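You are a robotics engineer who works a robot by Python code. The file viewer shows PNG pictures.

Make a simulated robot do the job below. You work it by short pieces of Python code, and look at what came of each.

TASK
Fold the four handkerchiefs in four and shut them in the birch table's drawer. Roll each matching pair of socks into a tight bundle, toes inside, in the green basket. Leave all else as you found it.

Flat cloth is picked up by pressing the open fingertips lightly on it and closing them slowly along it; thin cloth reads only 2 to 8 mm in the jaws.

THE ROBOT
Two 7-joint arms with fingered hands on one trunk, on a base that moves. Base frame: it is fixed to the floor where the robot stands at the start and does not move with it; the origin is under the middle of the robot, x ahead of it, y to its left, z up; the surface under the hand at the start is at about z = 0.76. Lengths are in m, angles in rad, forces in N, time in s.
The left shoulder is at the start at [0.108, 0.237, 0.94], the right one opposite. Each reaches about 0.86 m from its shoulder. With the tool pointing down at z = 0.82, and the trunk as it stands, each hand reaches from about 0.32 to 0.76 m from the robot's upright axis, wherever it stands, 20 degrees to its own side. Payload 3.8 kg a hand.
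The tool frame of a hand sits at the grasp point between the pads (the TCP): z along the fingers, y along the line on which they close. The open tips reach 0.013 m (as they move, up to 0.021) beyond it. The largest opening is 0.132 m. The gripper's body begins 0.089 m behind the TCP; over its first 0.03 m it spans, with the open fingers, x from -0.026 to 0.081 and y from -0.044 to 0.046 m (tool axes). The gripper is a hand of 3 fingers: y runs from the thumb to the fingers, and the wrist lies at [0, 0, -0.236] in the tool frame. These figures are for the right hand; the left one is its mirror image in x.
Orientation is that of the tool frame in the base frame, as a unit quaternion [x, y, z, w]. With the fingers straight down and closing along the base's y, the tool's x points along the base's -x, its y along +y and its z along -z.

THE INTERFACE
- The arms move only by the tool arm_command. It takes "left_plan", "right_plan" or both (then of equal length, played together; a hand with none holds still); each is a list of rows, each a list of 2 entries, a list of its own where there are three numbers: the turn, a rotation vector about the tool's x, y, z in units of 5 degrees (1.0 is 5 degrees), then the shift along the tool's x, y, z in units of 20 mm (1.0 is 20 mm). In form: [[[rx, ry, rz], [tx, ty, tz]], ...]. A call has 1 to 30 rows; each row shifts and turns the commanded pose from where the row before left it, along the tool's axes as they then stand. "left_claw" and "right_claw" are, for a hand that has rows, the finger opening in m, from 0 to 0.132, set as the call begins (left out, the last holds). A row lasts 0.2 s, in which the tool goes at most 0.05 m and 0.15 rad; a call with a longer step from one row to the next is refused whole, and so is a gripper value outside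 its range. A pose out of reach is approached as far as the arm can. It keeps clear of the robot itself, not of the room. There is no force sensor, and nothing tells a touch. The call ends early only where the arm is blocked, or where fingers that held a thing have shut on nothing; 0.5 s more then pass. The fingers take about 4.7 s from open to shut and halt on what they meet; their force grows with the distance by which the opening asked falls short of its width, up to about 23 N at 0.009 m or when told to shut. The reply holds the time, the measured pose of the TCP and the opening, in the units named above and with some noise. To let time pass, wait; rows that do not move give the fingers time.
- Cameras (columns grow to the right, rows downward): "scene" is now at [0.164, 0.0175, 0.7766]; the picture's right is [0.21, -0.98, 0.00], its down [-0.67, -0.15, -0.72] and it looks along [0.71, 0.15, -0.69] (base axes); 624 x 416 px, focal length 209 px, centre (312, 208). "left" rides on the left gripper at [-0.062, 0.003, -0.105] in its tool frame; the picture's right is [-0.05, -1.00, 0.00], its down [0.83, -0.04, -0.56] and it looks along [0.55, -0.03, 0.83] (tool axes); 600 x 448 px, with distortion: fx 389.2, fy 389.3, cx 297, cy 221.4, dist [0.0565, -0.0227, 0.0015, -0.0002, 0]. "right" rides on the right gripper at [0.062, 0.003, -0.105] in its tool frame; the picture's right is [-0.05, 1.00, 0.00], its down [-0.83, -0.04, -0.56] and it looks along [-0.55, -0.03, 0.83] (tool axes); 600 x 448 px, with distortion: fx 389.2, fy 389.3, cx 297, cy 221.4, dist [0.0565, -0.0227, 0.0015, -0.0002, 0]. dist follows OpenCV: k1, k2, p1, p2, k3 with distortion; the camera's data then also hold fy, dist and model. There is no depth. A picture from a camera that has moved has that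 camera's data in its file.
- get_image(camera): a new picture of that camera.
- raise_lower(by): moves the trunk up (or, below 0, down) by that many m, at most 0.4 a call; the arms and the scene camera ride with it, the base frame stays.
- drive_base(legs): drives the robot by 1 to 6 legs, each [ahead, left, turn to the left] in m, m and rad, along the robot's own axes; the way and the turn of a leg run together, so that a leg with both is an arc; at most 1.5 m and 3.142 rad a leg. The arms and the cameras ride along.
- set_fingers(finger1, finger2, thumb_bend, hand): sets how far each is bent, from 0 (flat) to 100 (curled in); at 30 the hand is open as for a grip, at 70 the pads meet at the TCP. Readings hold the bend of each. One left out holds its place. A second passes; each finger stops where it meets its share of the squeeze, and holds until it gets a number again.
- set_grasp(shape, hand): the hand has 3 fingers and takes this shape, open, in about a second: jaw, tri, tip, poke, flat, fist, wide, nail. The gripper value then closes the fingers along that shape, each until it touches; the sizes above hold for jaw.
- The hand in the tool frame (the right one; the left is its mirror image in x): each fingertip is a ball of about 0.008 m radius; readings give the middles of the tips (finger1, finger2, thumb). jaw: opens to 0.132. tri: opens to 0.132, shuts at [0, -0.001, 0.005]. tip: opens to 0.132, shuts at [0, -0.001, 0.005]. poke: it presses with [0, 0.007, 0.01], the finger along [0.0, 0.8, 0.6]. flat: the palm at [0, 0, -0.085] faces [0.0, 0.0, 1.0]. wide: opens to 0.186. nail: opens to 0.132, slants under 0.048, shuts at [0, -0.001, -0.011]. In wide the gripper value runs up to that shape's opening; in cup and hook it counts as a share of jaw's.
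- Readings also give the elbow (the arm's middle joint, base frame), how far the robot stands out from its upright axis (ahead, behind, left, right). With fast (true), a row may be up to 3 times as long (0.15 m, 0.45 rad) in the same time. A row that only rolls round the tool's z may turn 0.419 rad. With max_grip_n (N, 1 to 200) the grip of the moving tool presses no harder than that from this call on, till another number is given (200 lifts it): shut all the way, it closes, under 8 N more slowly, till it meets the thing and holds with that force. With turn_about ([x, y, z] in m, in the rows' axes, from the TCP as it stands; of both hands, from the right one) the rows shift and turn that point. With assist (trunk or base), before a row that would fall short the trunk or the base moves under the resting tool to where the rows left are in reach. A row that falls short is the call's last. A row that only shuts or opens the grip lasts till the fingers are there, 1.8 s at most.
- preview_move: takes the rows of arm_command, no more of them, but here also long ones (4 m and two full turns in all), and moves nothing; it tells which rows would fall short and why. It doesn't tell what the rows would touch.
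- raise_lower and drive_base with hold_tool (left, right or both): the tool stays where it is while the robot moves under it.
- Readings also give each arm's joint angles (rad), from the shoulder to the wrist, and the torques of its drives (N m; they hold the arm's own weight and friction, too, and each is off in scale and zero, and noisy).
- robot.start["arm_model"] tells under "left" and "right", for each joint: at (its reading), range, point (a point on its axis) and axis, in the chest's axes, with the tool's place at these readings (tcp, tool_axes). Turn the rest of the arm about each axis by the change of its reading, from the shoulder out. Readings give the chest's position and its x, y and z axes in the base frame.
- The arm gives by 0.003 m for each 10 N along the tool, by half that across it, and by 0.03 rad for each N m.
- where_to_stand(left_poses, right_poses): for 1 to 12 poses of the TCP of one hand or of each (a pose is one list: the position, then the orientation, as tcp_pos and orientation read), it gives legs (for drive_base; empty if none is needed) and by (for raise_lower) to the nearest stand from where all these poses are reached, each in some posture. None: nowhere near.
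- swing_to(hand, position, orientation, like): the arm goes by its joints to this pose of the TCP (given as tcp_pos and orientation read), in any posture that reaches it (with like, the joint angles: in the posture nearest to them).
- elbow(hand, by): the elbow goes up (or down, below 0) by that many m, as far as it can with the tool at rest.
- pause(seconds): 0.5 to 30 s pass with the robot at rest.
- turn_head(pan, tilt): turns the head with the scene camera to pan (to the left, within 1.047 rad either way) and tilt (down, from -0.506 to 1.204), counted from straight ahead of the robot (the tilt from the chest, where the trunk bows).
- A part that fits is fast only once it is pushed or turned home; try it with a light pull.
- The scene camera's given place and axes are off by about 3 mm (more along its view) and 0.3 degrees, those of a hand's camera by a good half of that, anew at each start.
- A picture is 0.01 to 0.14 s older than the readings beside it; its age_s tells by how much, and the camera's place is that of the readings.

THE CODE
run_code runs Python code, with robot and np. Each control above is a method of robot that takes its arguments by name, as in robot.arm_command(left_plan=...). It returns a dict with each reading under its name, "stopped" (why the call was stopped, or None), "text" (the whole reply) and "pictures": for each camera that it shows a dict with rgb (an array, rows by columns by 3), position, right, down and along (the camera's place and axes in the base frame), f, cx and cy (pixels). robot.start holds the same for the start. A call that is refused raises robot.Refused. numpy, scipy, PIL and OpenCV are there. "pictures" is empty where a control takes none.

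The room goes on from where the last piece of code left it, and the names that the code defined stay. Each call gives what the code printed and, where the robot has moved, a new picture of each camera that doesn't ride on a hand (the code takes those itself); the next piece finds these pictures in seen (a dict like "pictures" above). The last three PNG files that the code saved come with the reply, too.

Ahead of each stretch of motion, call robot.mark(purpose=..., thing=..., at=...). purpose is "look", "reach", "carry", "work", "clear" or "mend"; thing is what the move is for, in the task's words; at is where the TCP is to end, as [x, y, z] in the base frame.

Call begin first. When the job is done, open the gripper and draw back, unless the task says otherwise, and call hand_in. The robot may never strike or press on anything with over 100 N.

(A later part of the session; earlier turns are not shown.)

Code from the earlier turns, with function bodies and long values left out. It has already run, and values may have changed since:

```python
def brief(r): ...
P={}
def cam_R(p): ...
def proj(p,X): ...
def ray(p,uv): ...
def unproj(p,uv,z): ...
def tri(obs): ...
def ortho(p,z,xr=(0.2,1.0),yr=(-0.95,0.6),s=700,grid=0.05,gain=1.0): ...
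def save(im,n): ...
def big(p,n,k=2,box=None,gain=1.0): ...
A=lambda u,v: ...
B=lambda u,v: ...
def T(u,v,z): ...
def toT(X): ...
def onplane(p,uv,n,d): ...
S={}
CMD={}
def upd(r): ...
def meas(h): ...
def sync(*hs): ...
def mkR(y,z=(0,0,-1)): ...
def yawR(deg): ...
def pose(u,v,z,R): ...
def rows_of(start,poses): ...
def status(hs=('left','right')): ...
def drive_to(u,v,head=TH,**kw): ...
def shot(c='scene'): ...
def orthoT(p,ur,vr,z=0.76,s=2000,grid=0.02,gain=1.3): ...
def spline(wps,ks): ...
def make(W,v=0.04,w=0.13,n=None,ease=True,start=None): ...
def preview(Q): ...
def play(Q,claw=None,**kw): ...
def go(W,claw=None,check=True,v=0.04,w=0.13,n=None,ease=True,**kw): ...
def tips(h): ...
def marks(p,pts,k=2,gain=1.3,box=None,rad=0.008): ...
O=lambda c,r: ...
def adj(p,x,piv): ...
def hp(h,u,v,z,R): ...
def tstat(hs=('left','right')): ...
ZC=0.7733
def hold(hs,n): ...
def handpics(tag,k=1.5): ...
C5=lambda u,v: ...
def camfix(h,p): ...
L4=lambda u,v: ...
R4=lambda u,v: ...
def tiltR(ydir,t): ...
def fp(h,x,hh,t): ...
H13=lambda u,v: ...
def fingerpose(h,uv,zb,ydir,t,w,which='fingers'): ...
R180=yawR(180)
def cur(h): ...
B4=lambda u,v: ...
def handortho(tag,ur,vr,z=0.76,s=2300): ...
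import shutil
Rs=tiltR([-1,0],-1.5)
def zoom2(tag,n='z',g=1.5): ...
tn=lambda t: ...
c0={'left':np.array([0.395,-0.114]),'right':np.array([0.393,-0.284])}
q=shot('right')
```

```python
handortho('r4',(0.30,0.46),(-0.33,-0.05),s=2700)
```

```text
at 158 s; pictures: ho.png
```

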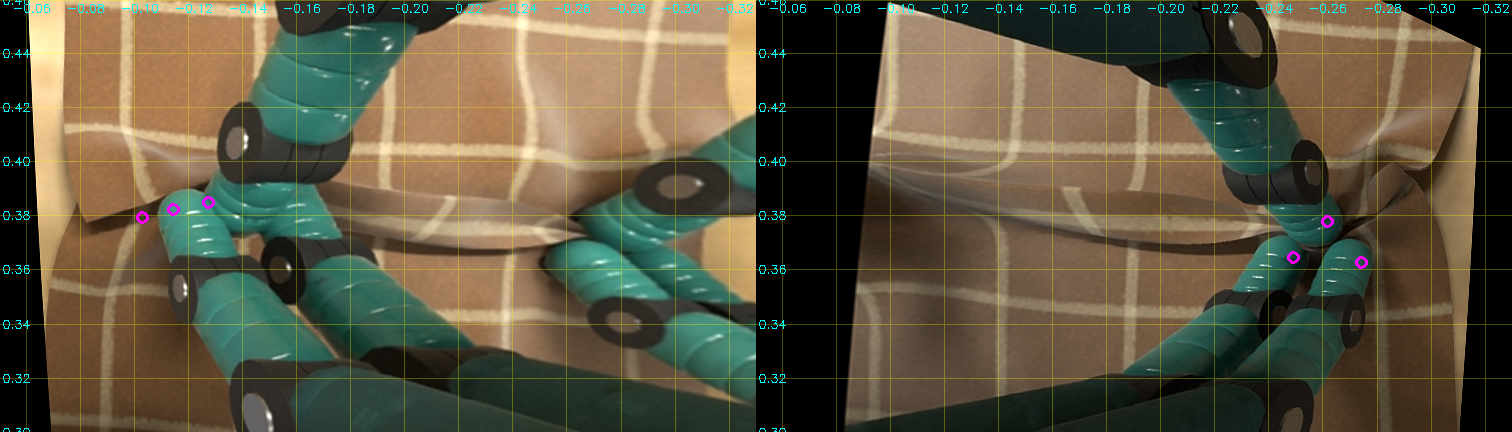

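```python
robot.mark(purpose='mend',thing='brown handkerchief',at=T(0.372,-0.274,0.771).tolist())
c0={'left':np.array([0.384,-0.120]),'right':np.array([0.373,-0.261])}
go({'left':[hp('left',*c0['left'],0.80,Rs)],'right':[hp('right',0.371,-0.261,0.778,Rs)]},n=1)
go({'left':[hp('left',*c0['left'],0.795,Rs)],'right':[hp('right',*c0['right'],0.778,Rs)]},claw={'left':0.025,'right':0.025},n=5)
go({h:[hp(h,*c0[h],0.7715,Rs)] for h in c0},v=0.007)
tstat();handpics('r5',1.3);shutil.copy('hands.png','a.png')
go({h:[hp(h,*c0[h],0.7715,Rs)] for h in c0},claw={'left':0.002,'right':0.002},n=5,ease=False)
tstat();handpics('r6',1.3)
```

```text
left true uvz [ 0.384  -0.1212  0.7743] err [-0.  -1.2  2.8] rot err [ 0.2 -0.2 -0. ] open 0.0252 tips [[-12.3, 21.3, 6.2], [12.3, 20.8, 4.1], [-0.2, -21.0, 3.6]] tq [10.98, 1.99, 3.71, 2.18, 0.22, -0.22, 0.01]
right true uvz [ 0.3732 -0.2602  0.773 ] err [0.2 0.8 1.5] rot err [0.4 0.  0.2] open 0.025 tips [[11.2, 21.2, 4.9], [-12.1, 20.0, 4.8], [0.2, -20.7, 3.7]] tq [12.16, 3.31, 4.31, 1.46, 0.21, 0.14, 0.01]
left true uvz [ 0.3841 -0.1223  0.7744] err [ 0.1 -2.3  2.9] rot err [ 0.2 -0.1  0. ] open 0.0 tips [[-12.0, 5.0, 5.7], [11.6, 2.6, 4.4], [-0.1, -6.2, 4.9]] tq [11.27, 3.15, 3.77, 1.99, 0.06, 0.22, 0.04]
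right true uvz [ 0.3723 -0.26    0.7732] err [-0.7  1.   1.7] rot err [ 0.2 -0.2  0. ] open 0.0 tips [[12.2, 5.1, 4.9], [-12.5, 4.2, 5.9], [-0.2, -7.4, 3.4]] tq [11.91, 3.8, 4.47, 0.9, -0.11, -0.24, 0.01]
at 165 s; pictures: scene, a.png, hands.png
```

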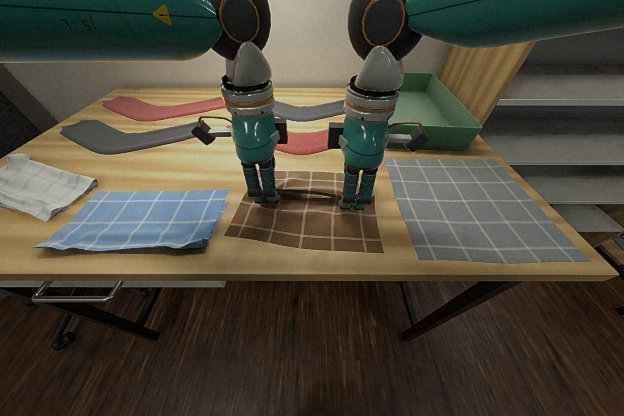

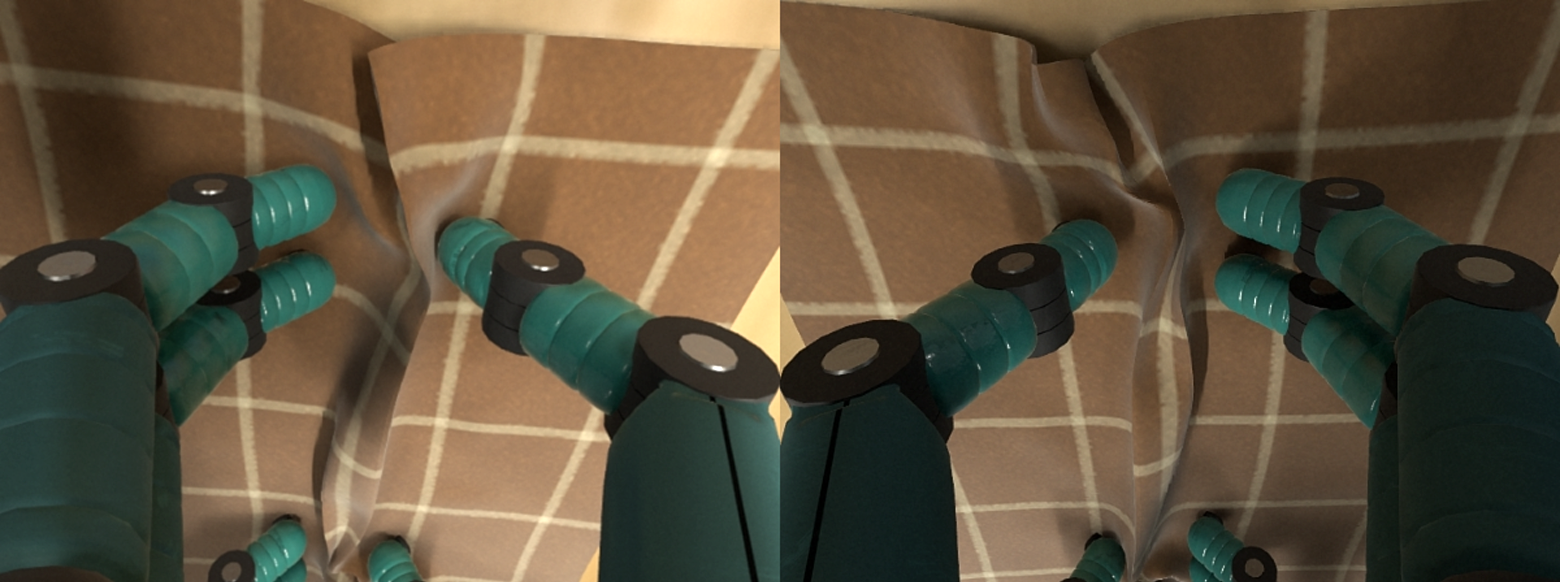

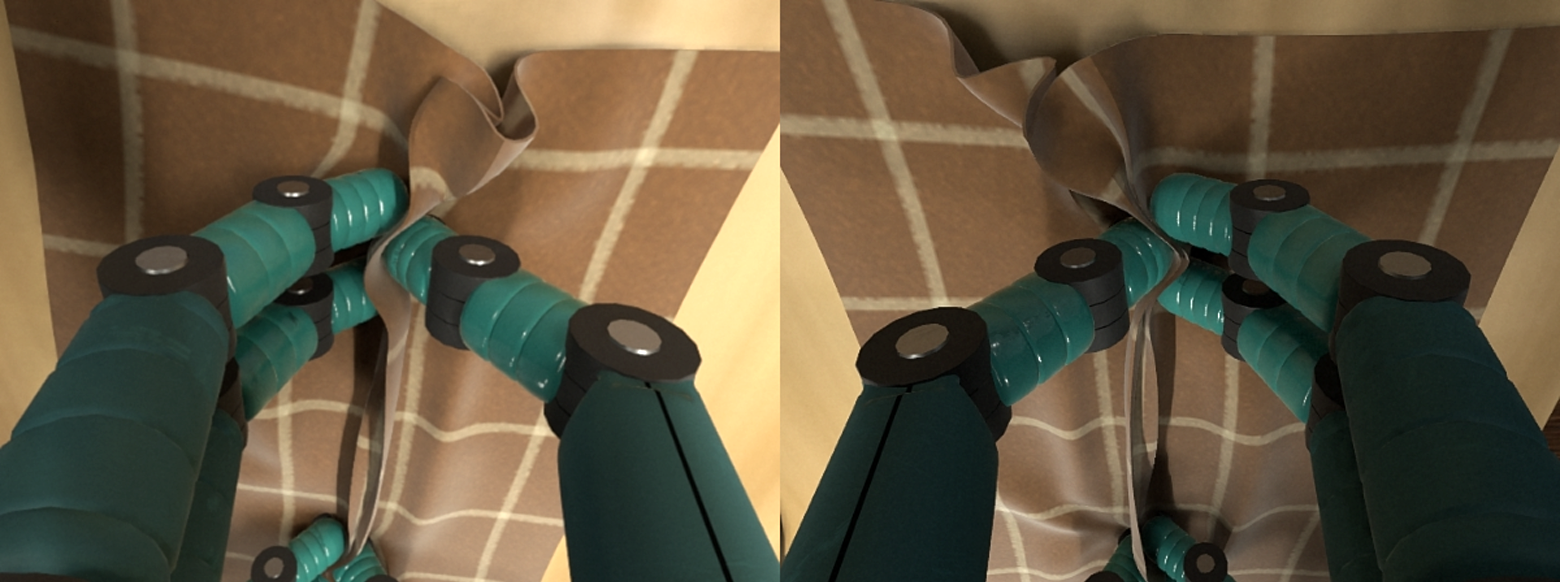

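```python
robot.mark(purpose='work',thing='brown handkerchief',at=T(0.29,-0.274,0.785).tolist())
vv={'left':-0.119,'right':-0.262}
go({'left':[hp('left',0.388,vv['left'],ZC+0.06,R180),hp('left',0.41,vv['left'],ZC+0.118,R180)],'right':[hp('right',0.382,vv['right'],ZC+0.06,R180),hp('right',0.41,vv['right'],ZC+0.118,R180)]},v=0.018)
tstat();handpics('r7',1.3);big(shot(),'b',5,box=(210,90,430,250),gain=1.6)
```

```text
left true uvz [ 0.4087 -0.1207  0.892 ] err [-1.3 -1.7  0.7] rot err [-0.4 -0.   0.2] open 0.0 tips [[-12.0, 2.7, 5.4], [11.6, 2.6, 4.4], [-0.1, -6.2, 4.9]] tq [14.98, 5.0, 5.33, 1.33, -0.27, 0.77, 0.04]
right true uvz [ 0.409  -0.261   0.8915] err [-1.   1.   0.2] rot err [-0.2 -0.3  0. ] open 0.0 tips [[12.2, 5.1, 4.9], [-12.5, 4.2, 5.9], [-0.2, -7.4, 3.4]] tq [14.45, 6.32, 5.78, 0.3, -0.35, -0.87, -0.01]
at 168 s; pictures: scene, hands.png, b.png
```

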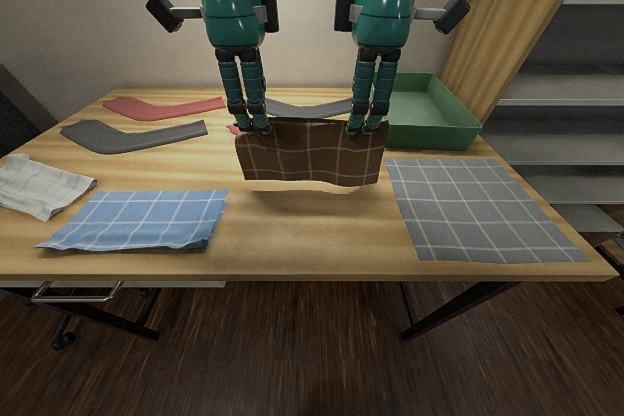

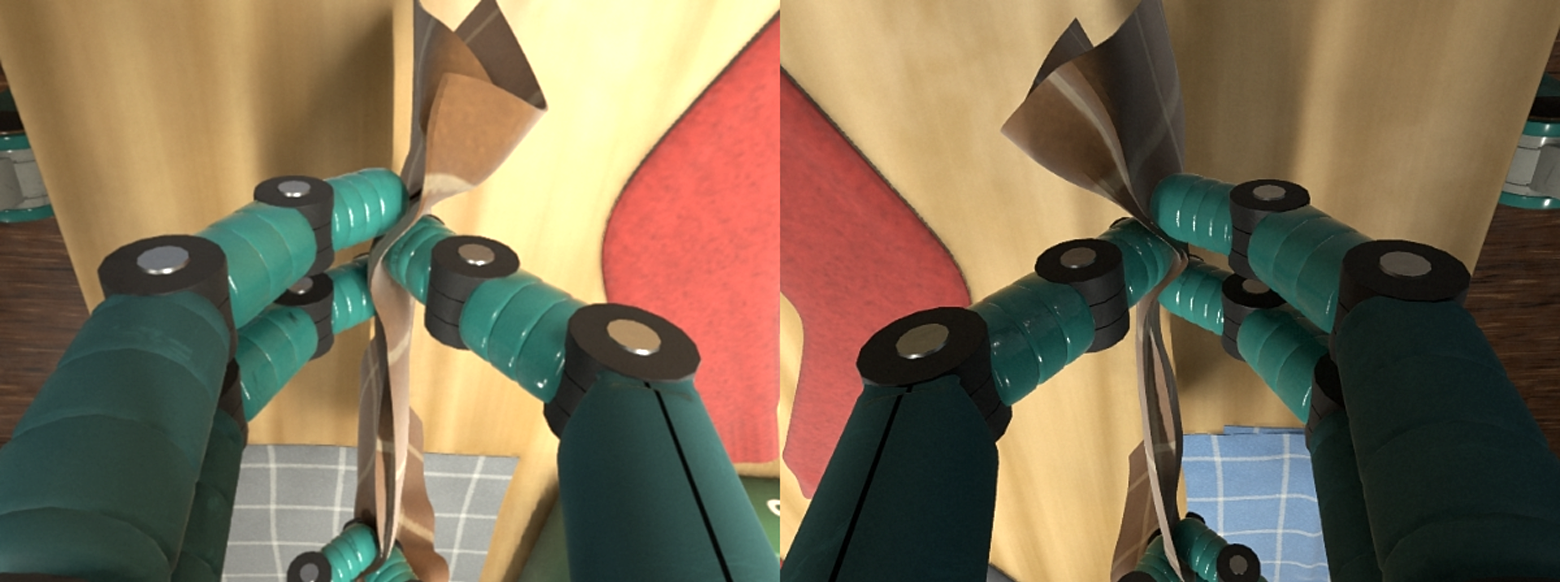

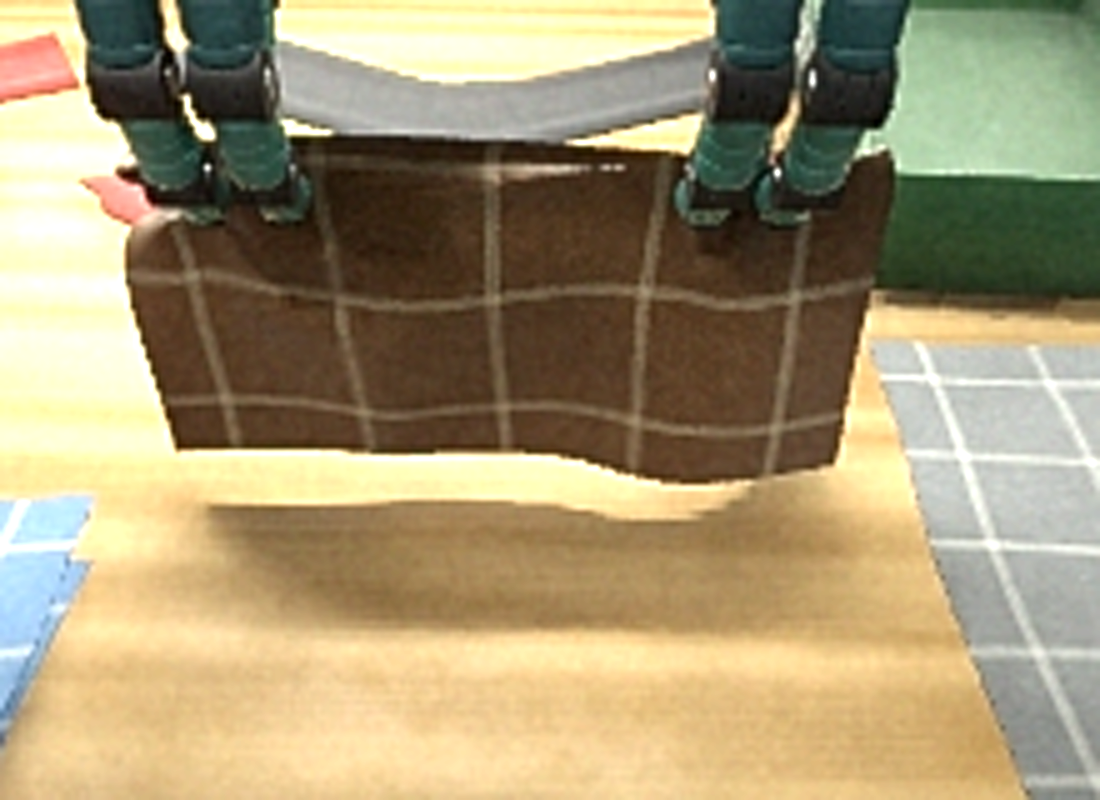

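```python
def laydown(vv,thing):
    r=go({h:[hp(h,0.42,vv[h],ZC+0.102,tn(0)),hp(h,0.385,vv[h],ZC+0.081,tn(6)),hp(h,0.345,vv[h],ZC+0.05,tn(15)),hp(h,0.305,vv[h],ZC+0.012,tn(26))] for h in vv},v=0.016)
    return r
def letgo(vv,thing):
    robot.mark(purpose='clear',thing=thing,at=T(0.33,vv['right']-0.012,0.85).tolist())
    Q1=make({h:[hp(h,0.293,vv[h],ZC+0.012,tn(20)),hp(h,0.248,vv[h],ZC+0.005,tn(3)),hp(h,0.248,vv[h],ZC+0.03,tn(0)),hp(h,0.33,vv[h],ZC+0.075,tn(0))] for h in vv},v=0.016,w=0.07)
    Q={h:[CMD[h]]*2+Q1[h] for h in Q1};t=preview(Q)
    if 'every row' in t: return play(Q,claw={'left':0.025,'right':0.025})
    print(t)
if laydown(vv,'brown handkerchief'):
    handpics('r8',1.3);shutil.copy('hands.png','a.png')
```

```text
at 174 s; pictures: scene, hands.png, a.png
```

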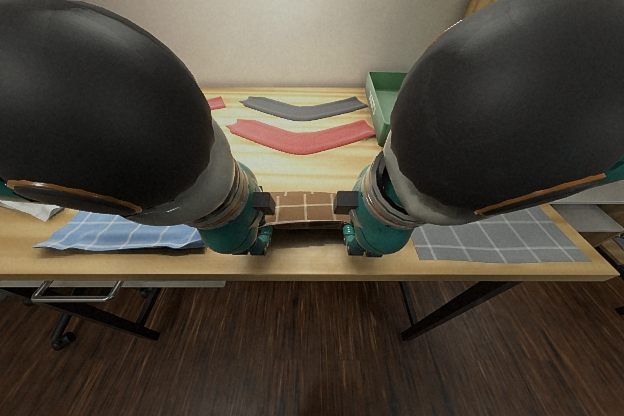

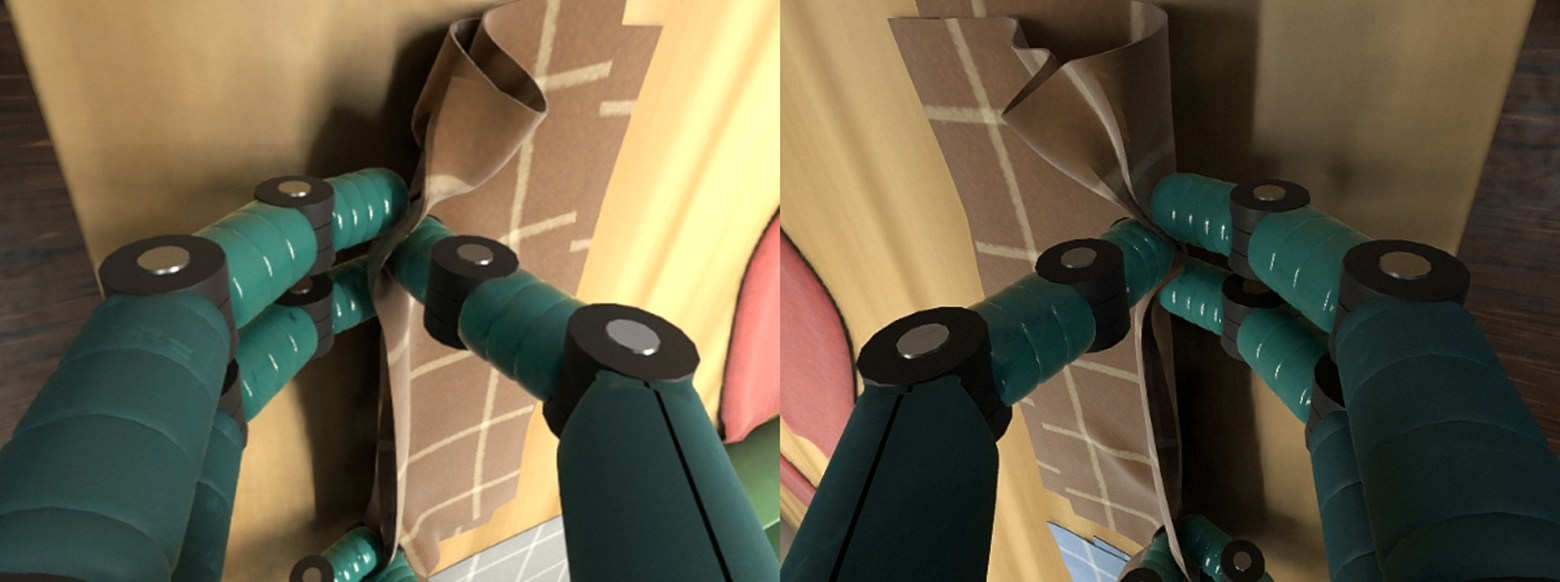

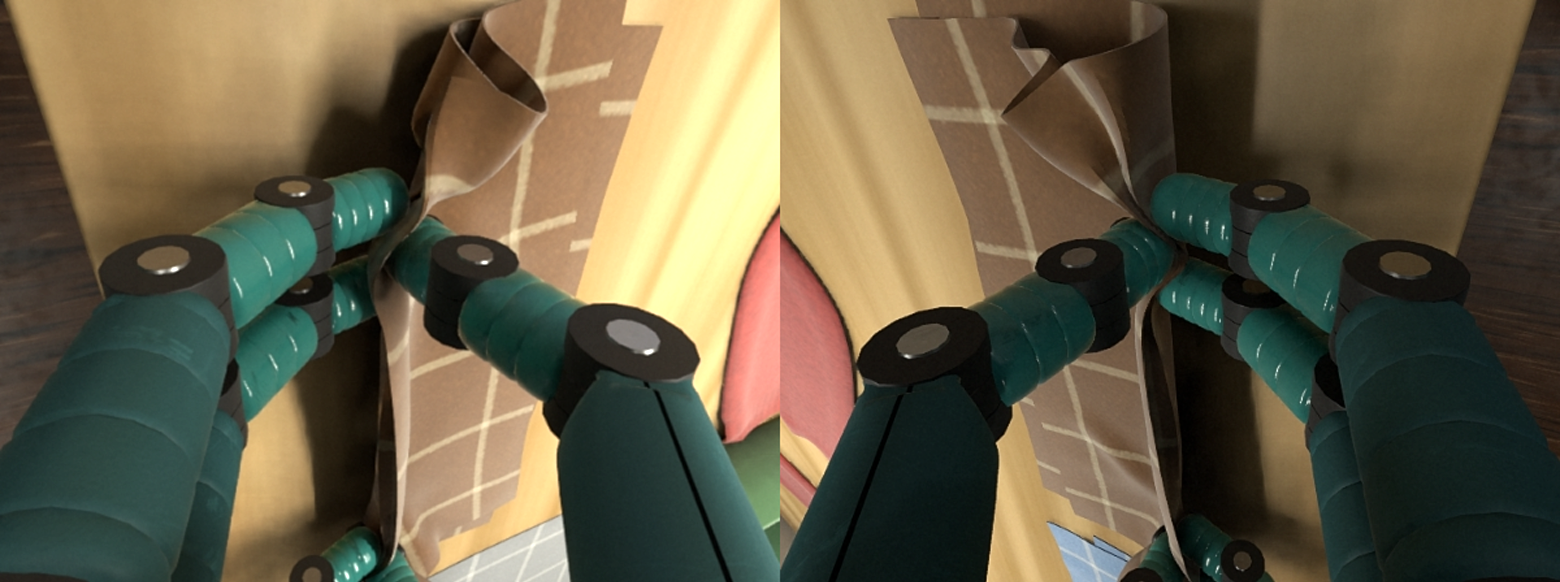

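```python
def letgo(vv,thing):
    robot.mark(purpose='clear',thing=thing,at=T(0.33,vv['right']-0.012,0.85).tolist())
    play(make({h:[hp(h,0.298,vv[h],ZC+0.008,tn(15))] for h in vv},n=3,ease=False),claw={'left':0.015,'right':0.015})
    play(make({h:[hp(h,0.28,vv[h],ZC+0.005,tn(6)),hp(h,0.248,vv[h],ZC+0.004,tn(0))] for h in vv},v=0.012,w=0.07))
    return play(make({h:[hp(h,0.248,vv[h],ZC+0.03,tn(0)),hp(h,0.33,vv[h],ZC+0.075,tn(0))] for h in vv},v=0.03),claw={'left':0.02,'right':0.02})
letgo(vv,'brown handkerchief')
tstat();handpics('r9',1.3)
```

```text
left true uvz [ 0.3298 -0.1194  0.8492] err [-0.2 -0.4  0.9] rot err [-0.2 -0.3  0. ] open 0.0192 tips [[-11.5, 17.5, 4.8], [12.5, 17.7, 5.7], [-0.1, -18.9, 4.1]] tq [13.13, 2.98, 5.59, 3.04, 0.01, -0.08, 0.09]
right true uvz [ 0.3287 -0.2625  0.8484] err [-1.3 -0.5  0.1] rot err [-0.2 -0.1  0.2] open 0.0186 tips [[11.9, 17.1, 5.8], [-11.6, 18.2, 6.4], [0.1, -18.8, 4.0]] tq [13.54, 3.4, 6.2, 1.62, -0.15, 0.03, 0.02]
at 180 s; pictures: scene, hands.png
```

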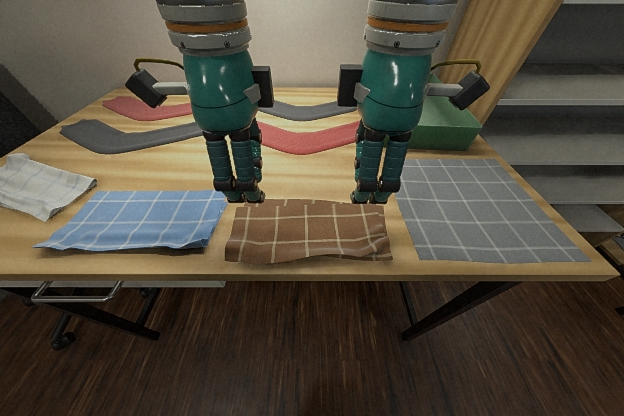

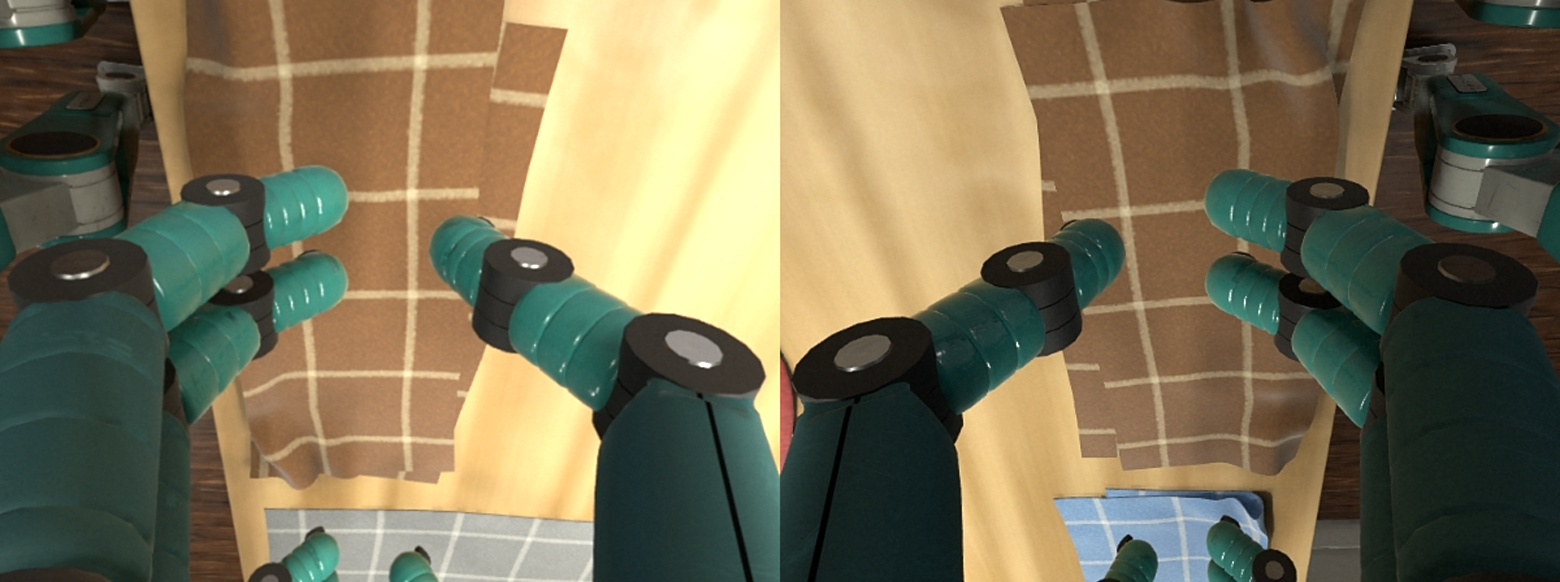

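```python
robot.mark(purpose='reach',thing='grey handkerchief',at=T(0.39,-0.57,0.84).tolist())
drive_to(-0.07,-0.478)
tstat()
p=shot();P['g0']=p;save(orthoT(p,(0.22,0.56),(-0.66,-0.04),s=2400),'a')
```

```text
base uv [-0.069 -0.484  0.   ] head -0.0
left true uvz [ 0.3256 -0.4046  0.8487] err [0. 0. 0.] rot err [0. 0. 0.] open 0.0192 tips [[-11.5, 17.5, 4.8], [12.5, 17.7, 5.7], [-0.1, -18.9, 4.1]] tq [12.56, 3.48, 5.72, 2.87, 0.07, -0.09, 0.01]
right true uvz [ 0.3245 -0.5471  0.8486] err [0. 0. 0.] rot err [0. 0. 0.] open 0.0186 tips [[11.9, 17.1, 5.8], [-11.6, 18.2, 6.4], [0.1, -18.8, 4.0]] tq [13.67, 4.43, 6.19, 1.21, -0.05, -0.07, 0.01]
at 183 s; pictures: scene, a.png
```

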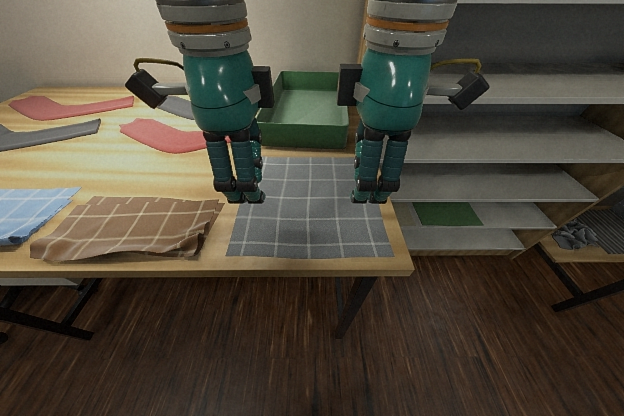

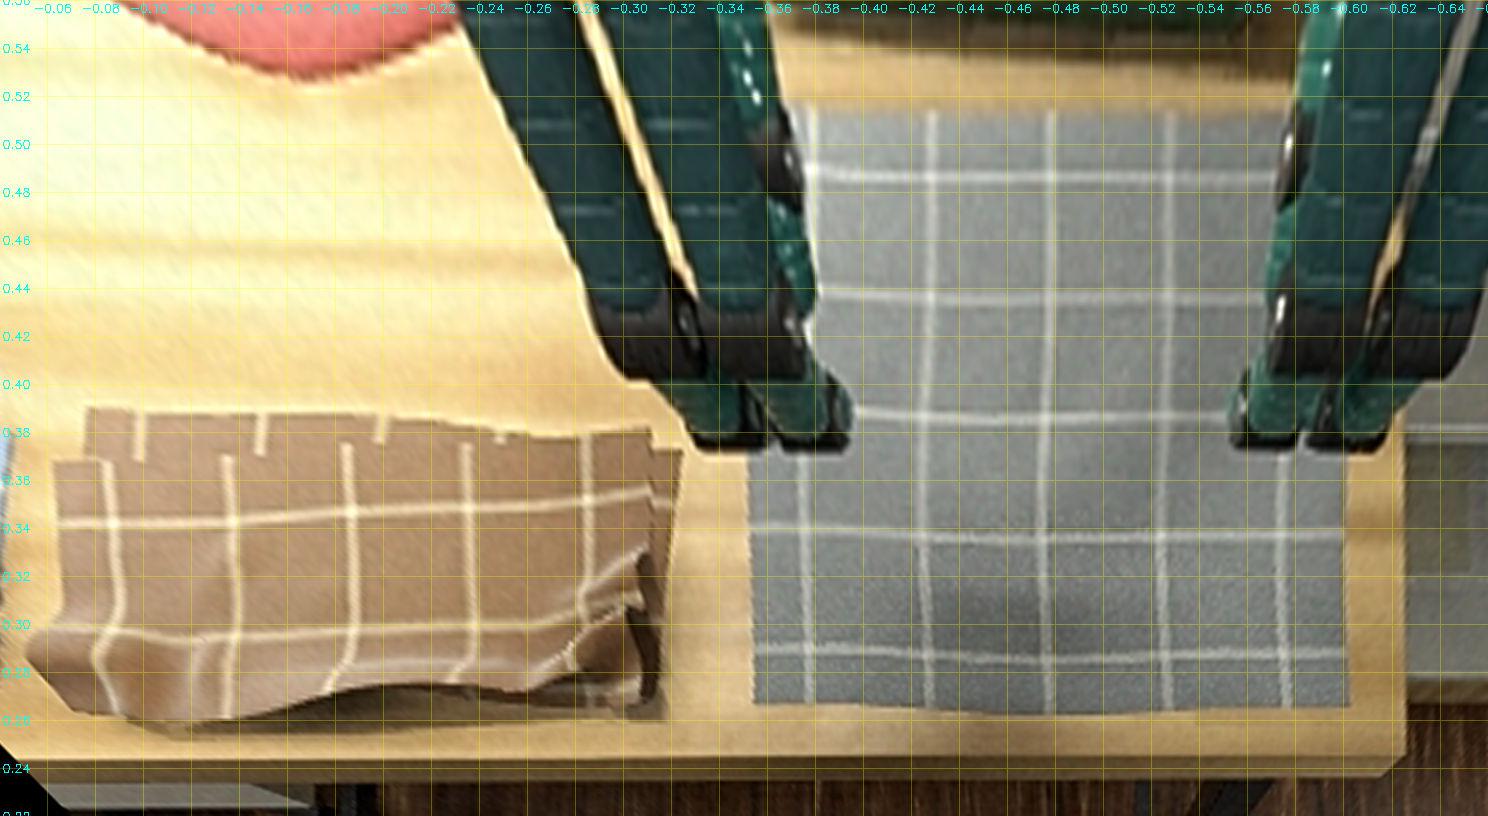

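```python
c0={'left':np.array([0.396,-0.392]),'right':np.array([0.3945,-0.562])}
go({h:[hp(h,c0[h][0]-0.002,c0[h][1],0.792,Rs),hp(h,*c0[h],0.7713,Rs)] for h in c0},v=0.016)
tstat();handortho('g1',(0.32,0.46),(-0.63,-0.33),s=2600)
```

```text
left true uvz [ 0.3971 -0.393   0.7741] err [ 1.1 -1.   2.8] rot err [ 0.4 -0.1  0.2] open 0.0192 tips [[-11.5, 17.5, 4.8], [12.5, 17.7, 5.7], [0.3, -18.0, 3.2]] tq [11.36, 2.97, 3.98, 2.8, 0.22, -0.14, 0.07]
right true uvz [ 0.3954 -0.5629  0.773 ] err [ 0.9 -0.9  1.7] rot err [ 0.3 -0.1  0.2] open 0.0192 tips [[12.1, 17.9, 5.5], [-11.6, 18.2, 6.4], [-0.4, -17.7, 3.2]] tq [12.23, 2.85, 5.08, 1.31, 0.04, 0.08, 0.02]
at 185 s; pictures: scene, ho.png
```

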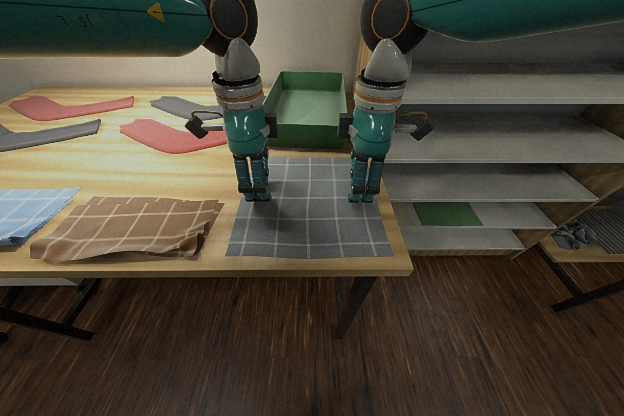

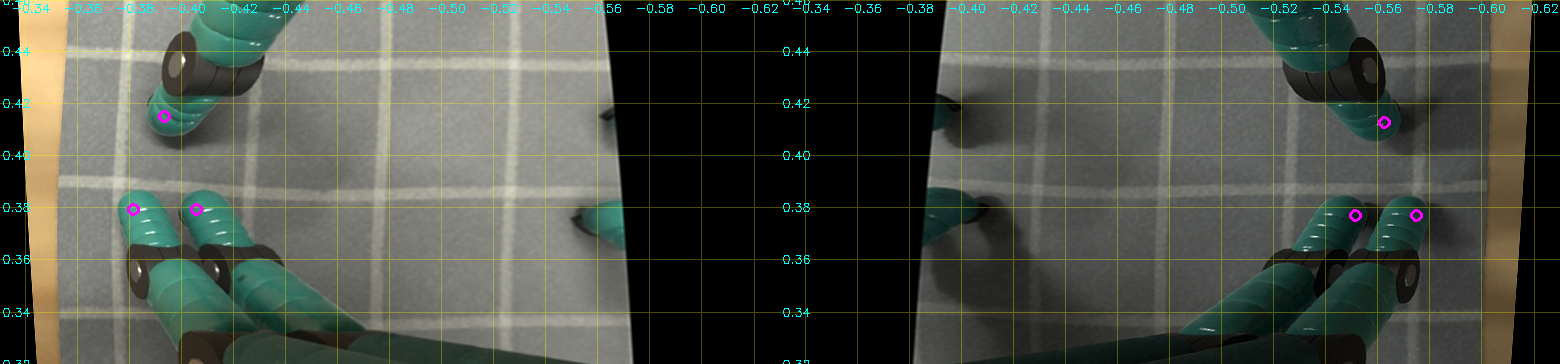

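```python
go({h:[hp(h,c0[h][0]+0.010,c0[h][1],0.7713,Rs)] for h in c0},claw={'left':0.003,'right':0.003},n=4,ease=False)
tstat();handpics('g2',1.3);zoom2('g2',g=1.6);handortho('g2',(0.33,0.47),(-0.63,-0.33),s=2600)
```

```text
left true uvz [ 0.4059 -0.3933  0.7718] err [-0.1 -1.3  0.5] rot err [0.1 0.  0.2] open 0.005 tips [[-11.7, 5.0, 2.9], [11.9, 6.9, 2.9], [1.1, -4.4, 1.0]] tq [13.55, 4.15, 4.9, 2.44, -0.14, 0.2, 0.08]
right true uvz [ 0.4047 -0.5626  0.7718] err [ 0.2 -0.6  0.5] rot err [ 0.1 -0.1  0.2] open 0.0028 tips [[12.3, 6.4, 3.9], [-12.1, 5.8, 2.6], [0.3, -6.1, 2.0]] tq [14.51, 4.0, 5.84, 0.71, -0.09, -0.32, -0.1]
at 187 s; pictures: scene, hands.png, z.png, ho.png
```

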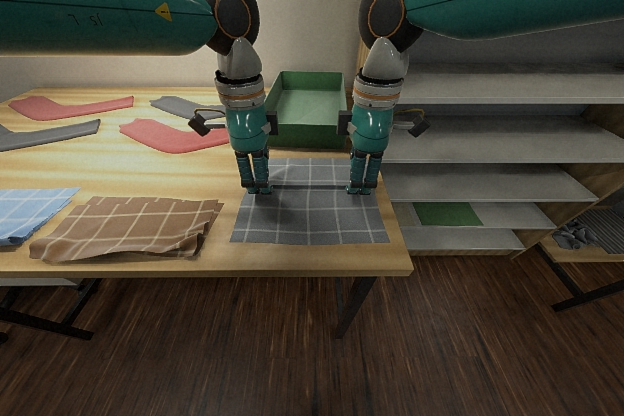

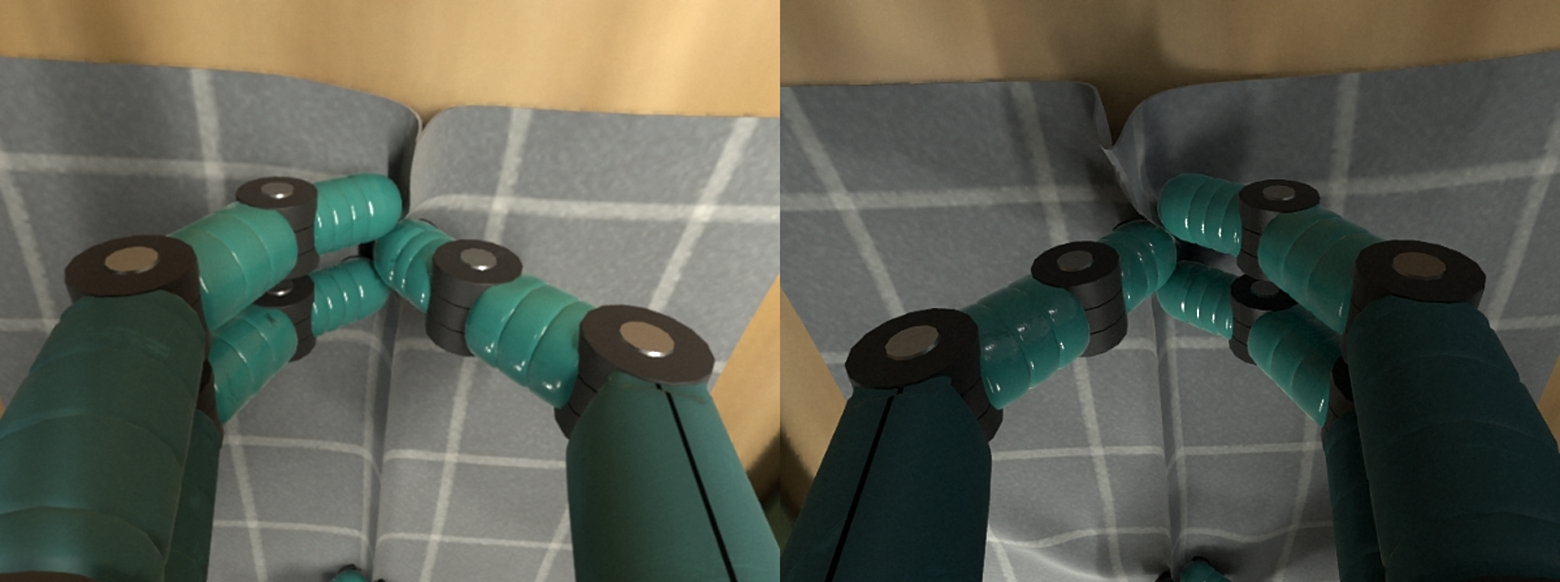

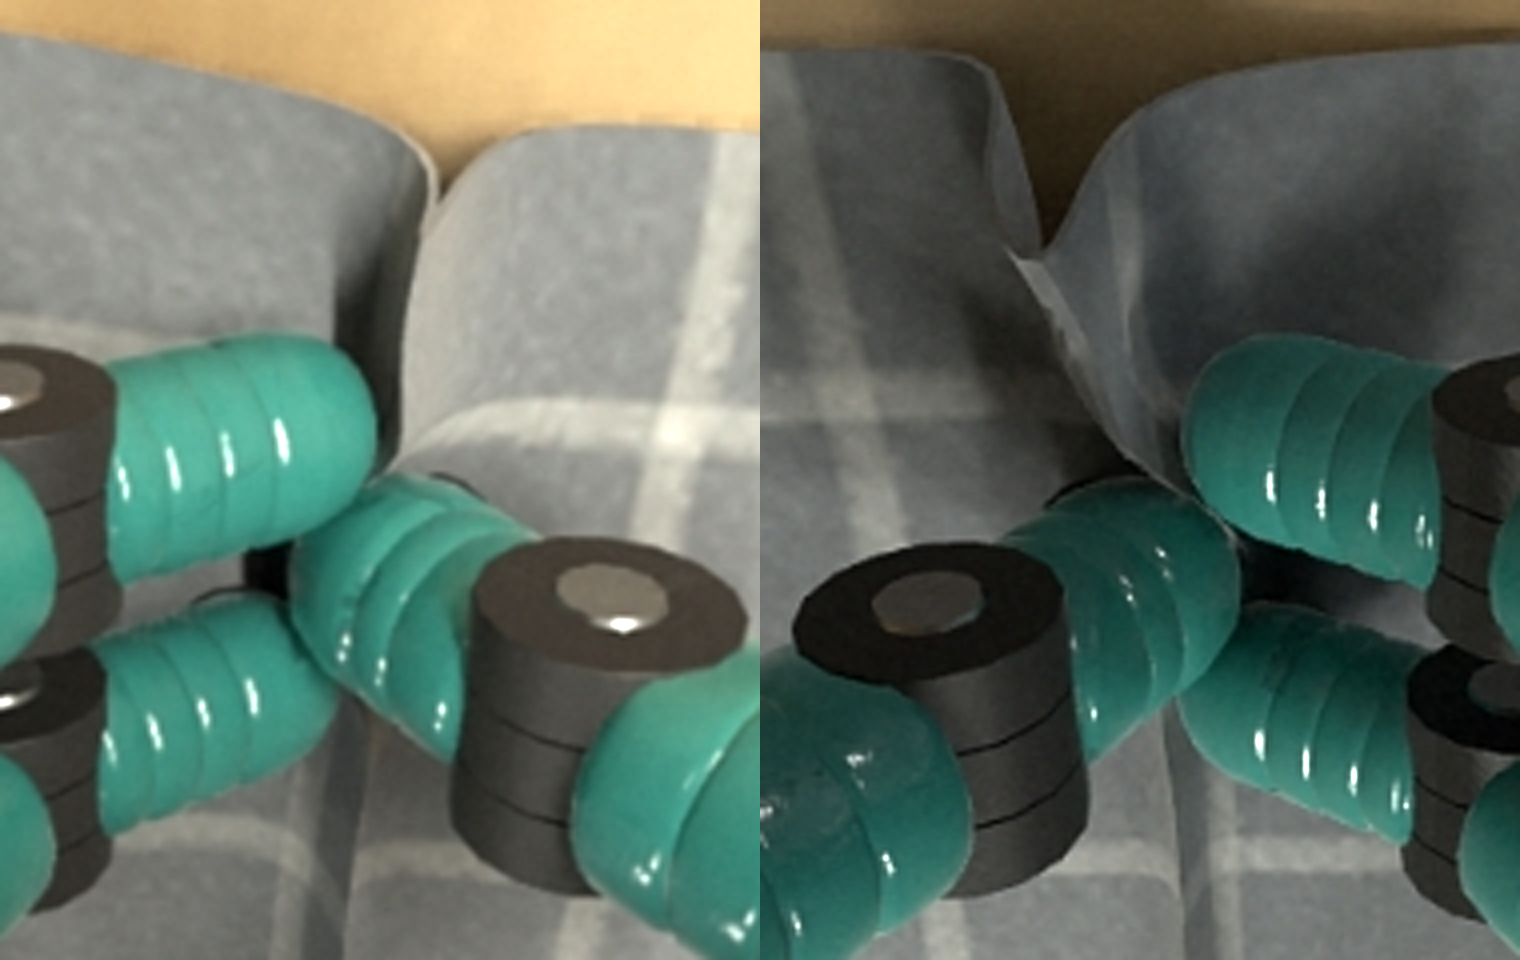

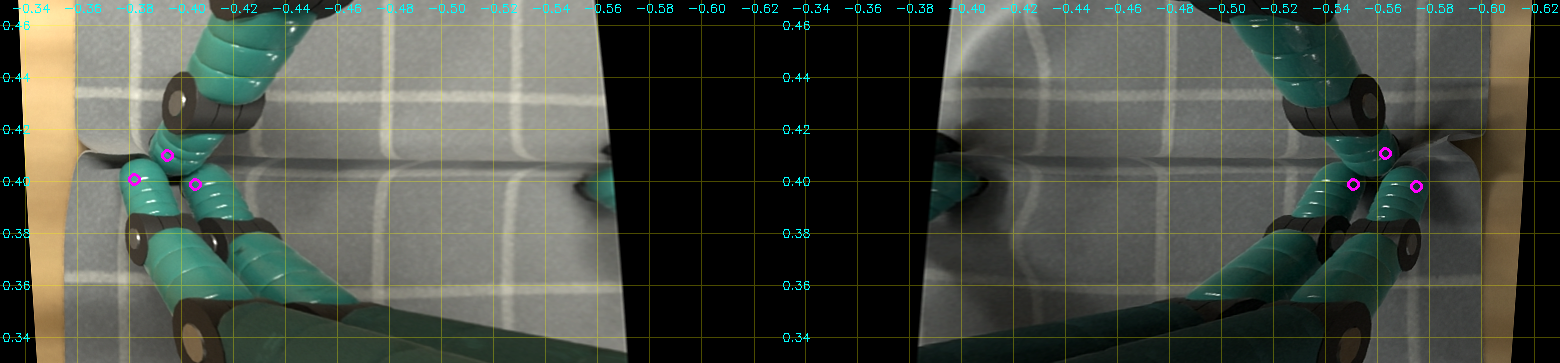

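```python
c1={'left':np.array([0.401,-0.393]),'right':np.array([0.400,-0.562])}
go({h:[hp(h,c0[h][0]+0.010,c0[h][1],0.777,Rs)] for h in c0},n=1)
go({h:[hp(h,*c1[h],0.777,Rs)] for h in c0},claw={'left':0.022,'right':0.022},n=4)
go({h:[hp(h,*c1[h],0.7714,Rs)] for h in c0},n=2)
tstat();handpics('g3',1.3);shutil.copy('hands.png','a.png')
go({h:[hp(h,c1[h][0]+0.004,c1[h][1],0.7714,Rs)] for h in c0},claw={'left':0.002,'right':0.002},n=4,ease=False)
tstat();handpics('g4',1.3)
```

```text
left true uvz [ 0.4021 -0.3939  0.7741] err [ 1.1 -0.9  2.7] rot err [ 0.4 -0.1  0. ] open 0.0216 tips [[-12.3, 18.7, 5.0], [11.7, 19.2, 5.0], [-0.2, -18.5, 4.2]] tq [11.96, 2.48, 4.12, 2.43, 0.16, -0.09, 0.02]
right true uvz [ 0.4013 -0.5625  0.7733] err [ 1.3 -0.5  1.9] rot err [ 0.3 -0.1  0.2] open 0.0224 tips [[12.6, 19.2, 5.1], [-12.0, 17.5, 5.0], [-0.5, -20.4, 4.0]] tq [12.17, 3.23, 4.85, 1.07, 0.06, 0.01, 0.06]
left true uvz [ 0.4053 -0.3947  0.7748] err [ 0.3 -1.7  3.4] rot err [0.3 0.  0.2] open 0.0 tips [[-12.6, 5.5, 6.2], [11.9, 7.1, 6.2], [0.2, -8.3, 5.7]] tq [11.61, 2.77, 3.63, 2.18, 0.12, -0.01, 0.04]
right true uvz [ 0.4052 -0.563   0.7742] err [ 1.2 -1.   2.8] rot err [ 0.4 -0.2  0.2] open 0.0 tips [[11.9, 6.6, 6.0], [-12.5, 6.3, 6.4], [-0.1, -6.8, 4.9]] tq [12.5, 3.98, 4.15, 1.06, 0.12, -0.05, 0.02]
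at 191 s; pictures: scene, a.png, hands.png
```

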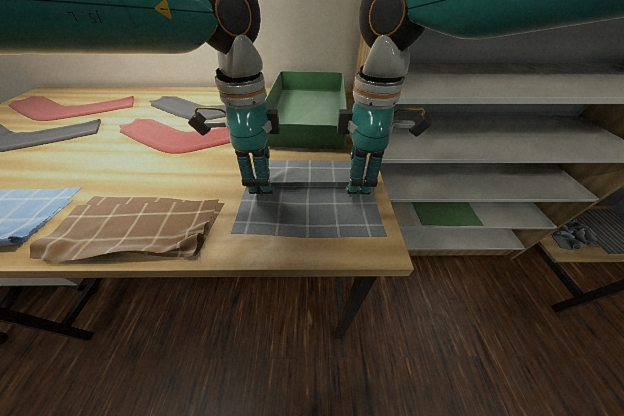

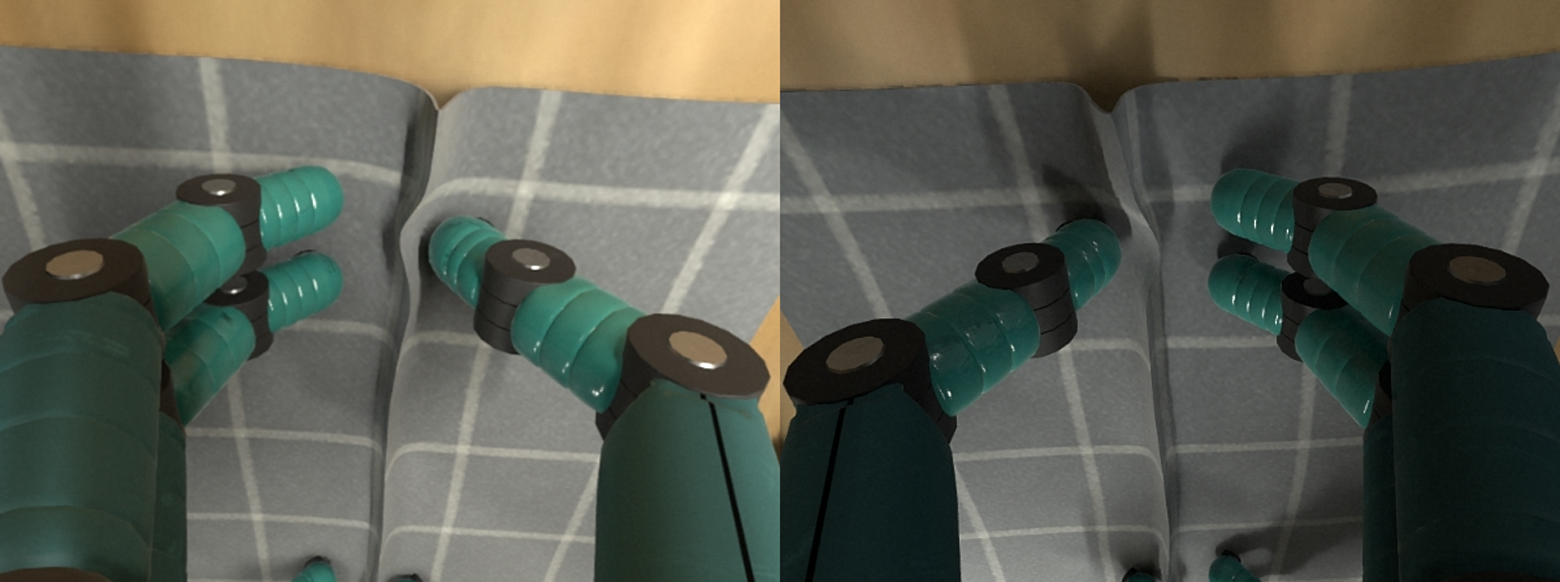

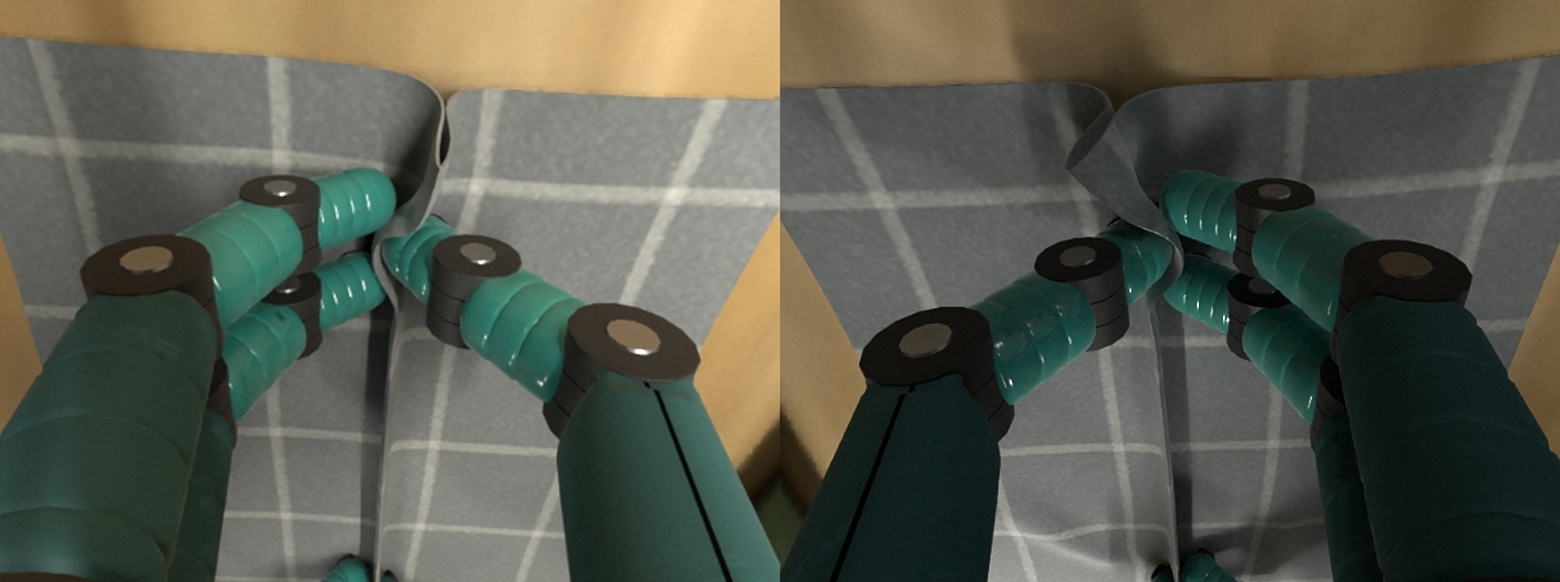

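```python
robot.mark(purpose='work',thing='grey handkerchief',at=T(0.305,-0.574,0.785).tolist())
vv={'left':-0.394,'right':-0.562}
go({h:[hp(h,0.41,vv[h],ZC+0.06,R180),hp(h,0.43,vv[h],ZC+0.122,R180)] for h in vv},v=0.02)
big(shot(),'b',4,box=(210,90,430,250),gain=1.6)
ok=all(S[h+'_fingertips'][0][1]-S[h+'_fingertips'][2][1]>0.007 for h in vv);print(ok)
if ok:
    go({h:[hp(h,0.426,vv[h],ZC+0.105,tn(0)),hp(h,0.388,vv[h],ZC+0.083,tn(6)),hp(h,0.346,vv[h],ZC+0.05,tn(15)),hp(h,0.305,vv[h],ZC+0.012,tn(26))] for h in vv},v=0.016)
    handpics('g5',1.3);shutil.copy('hands.png','a.png')
    letgo(vv,'grey handkerchief')
    handpics('g6',1.3)
```

```text
True
at 202 s; pictures: scene, b.png, a.png, hands.png
```

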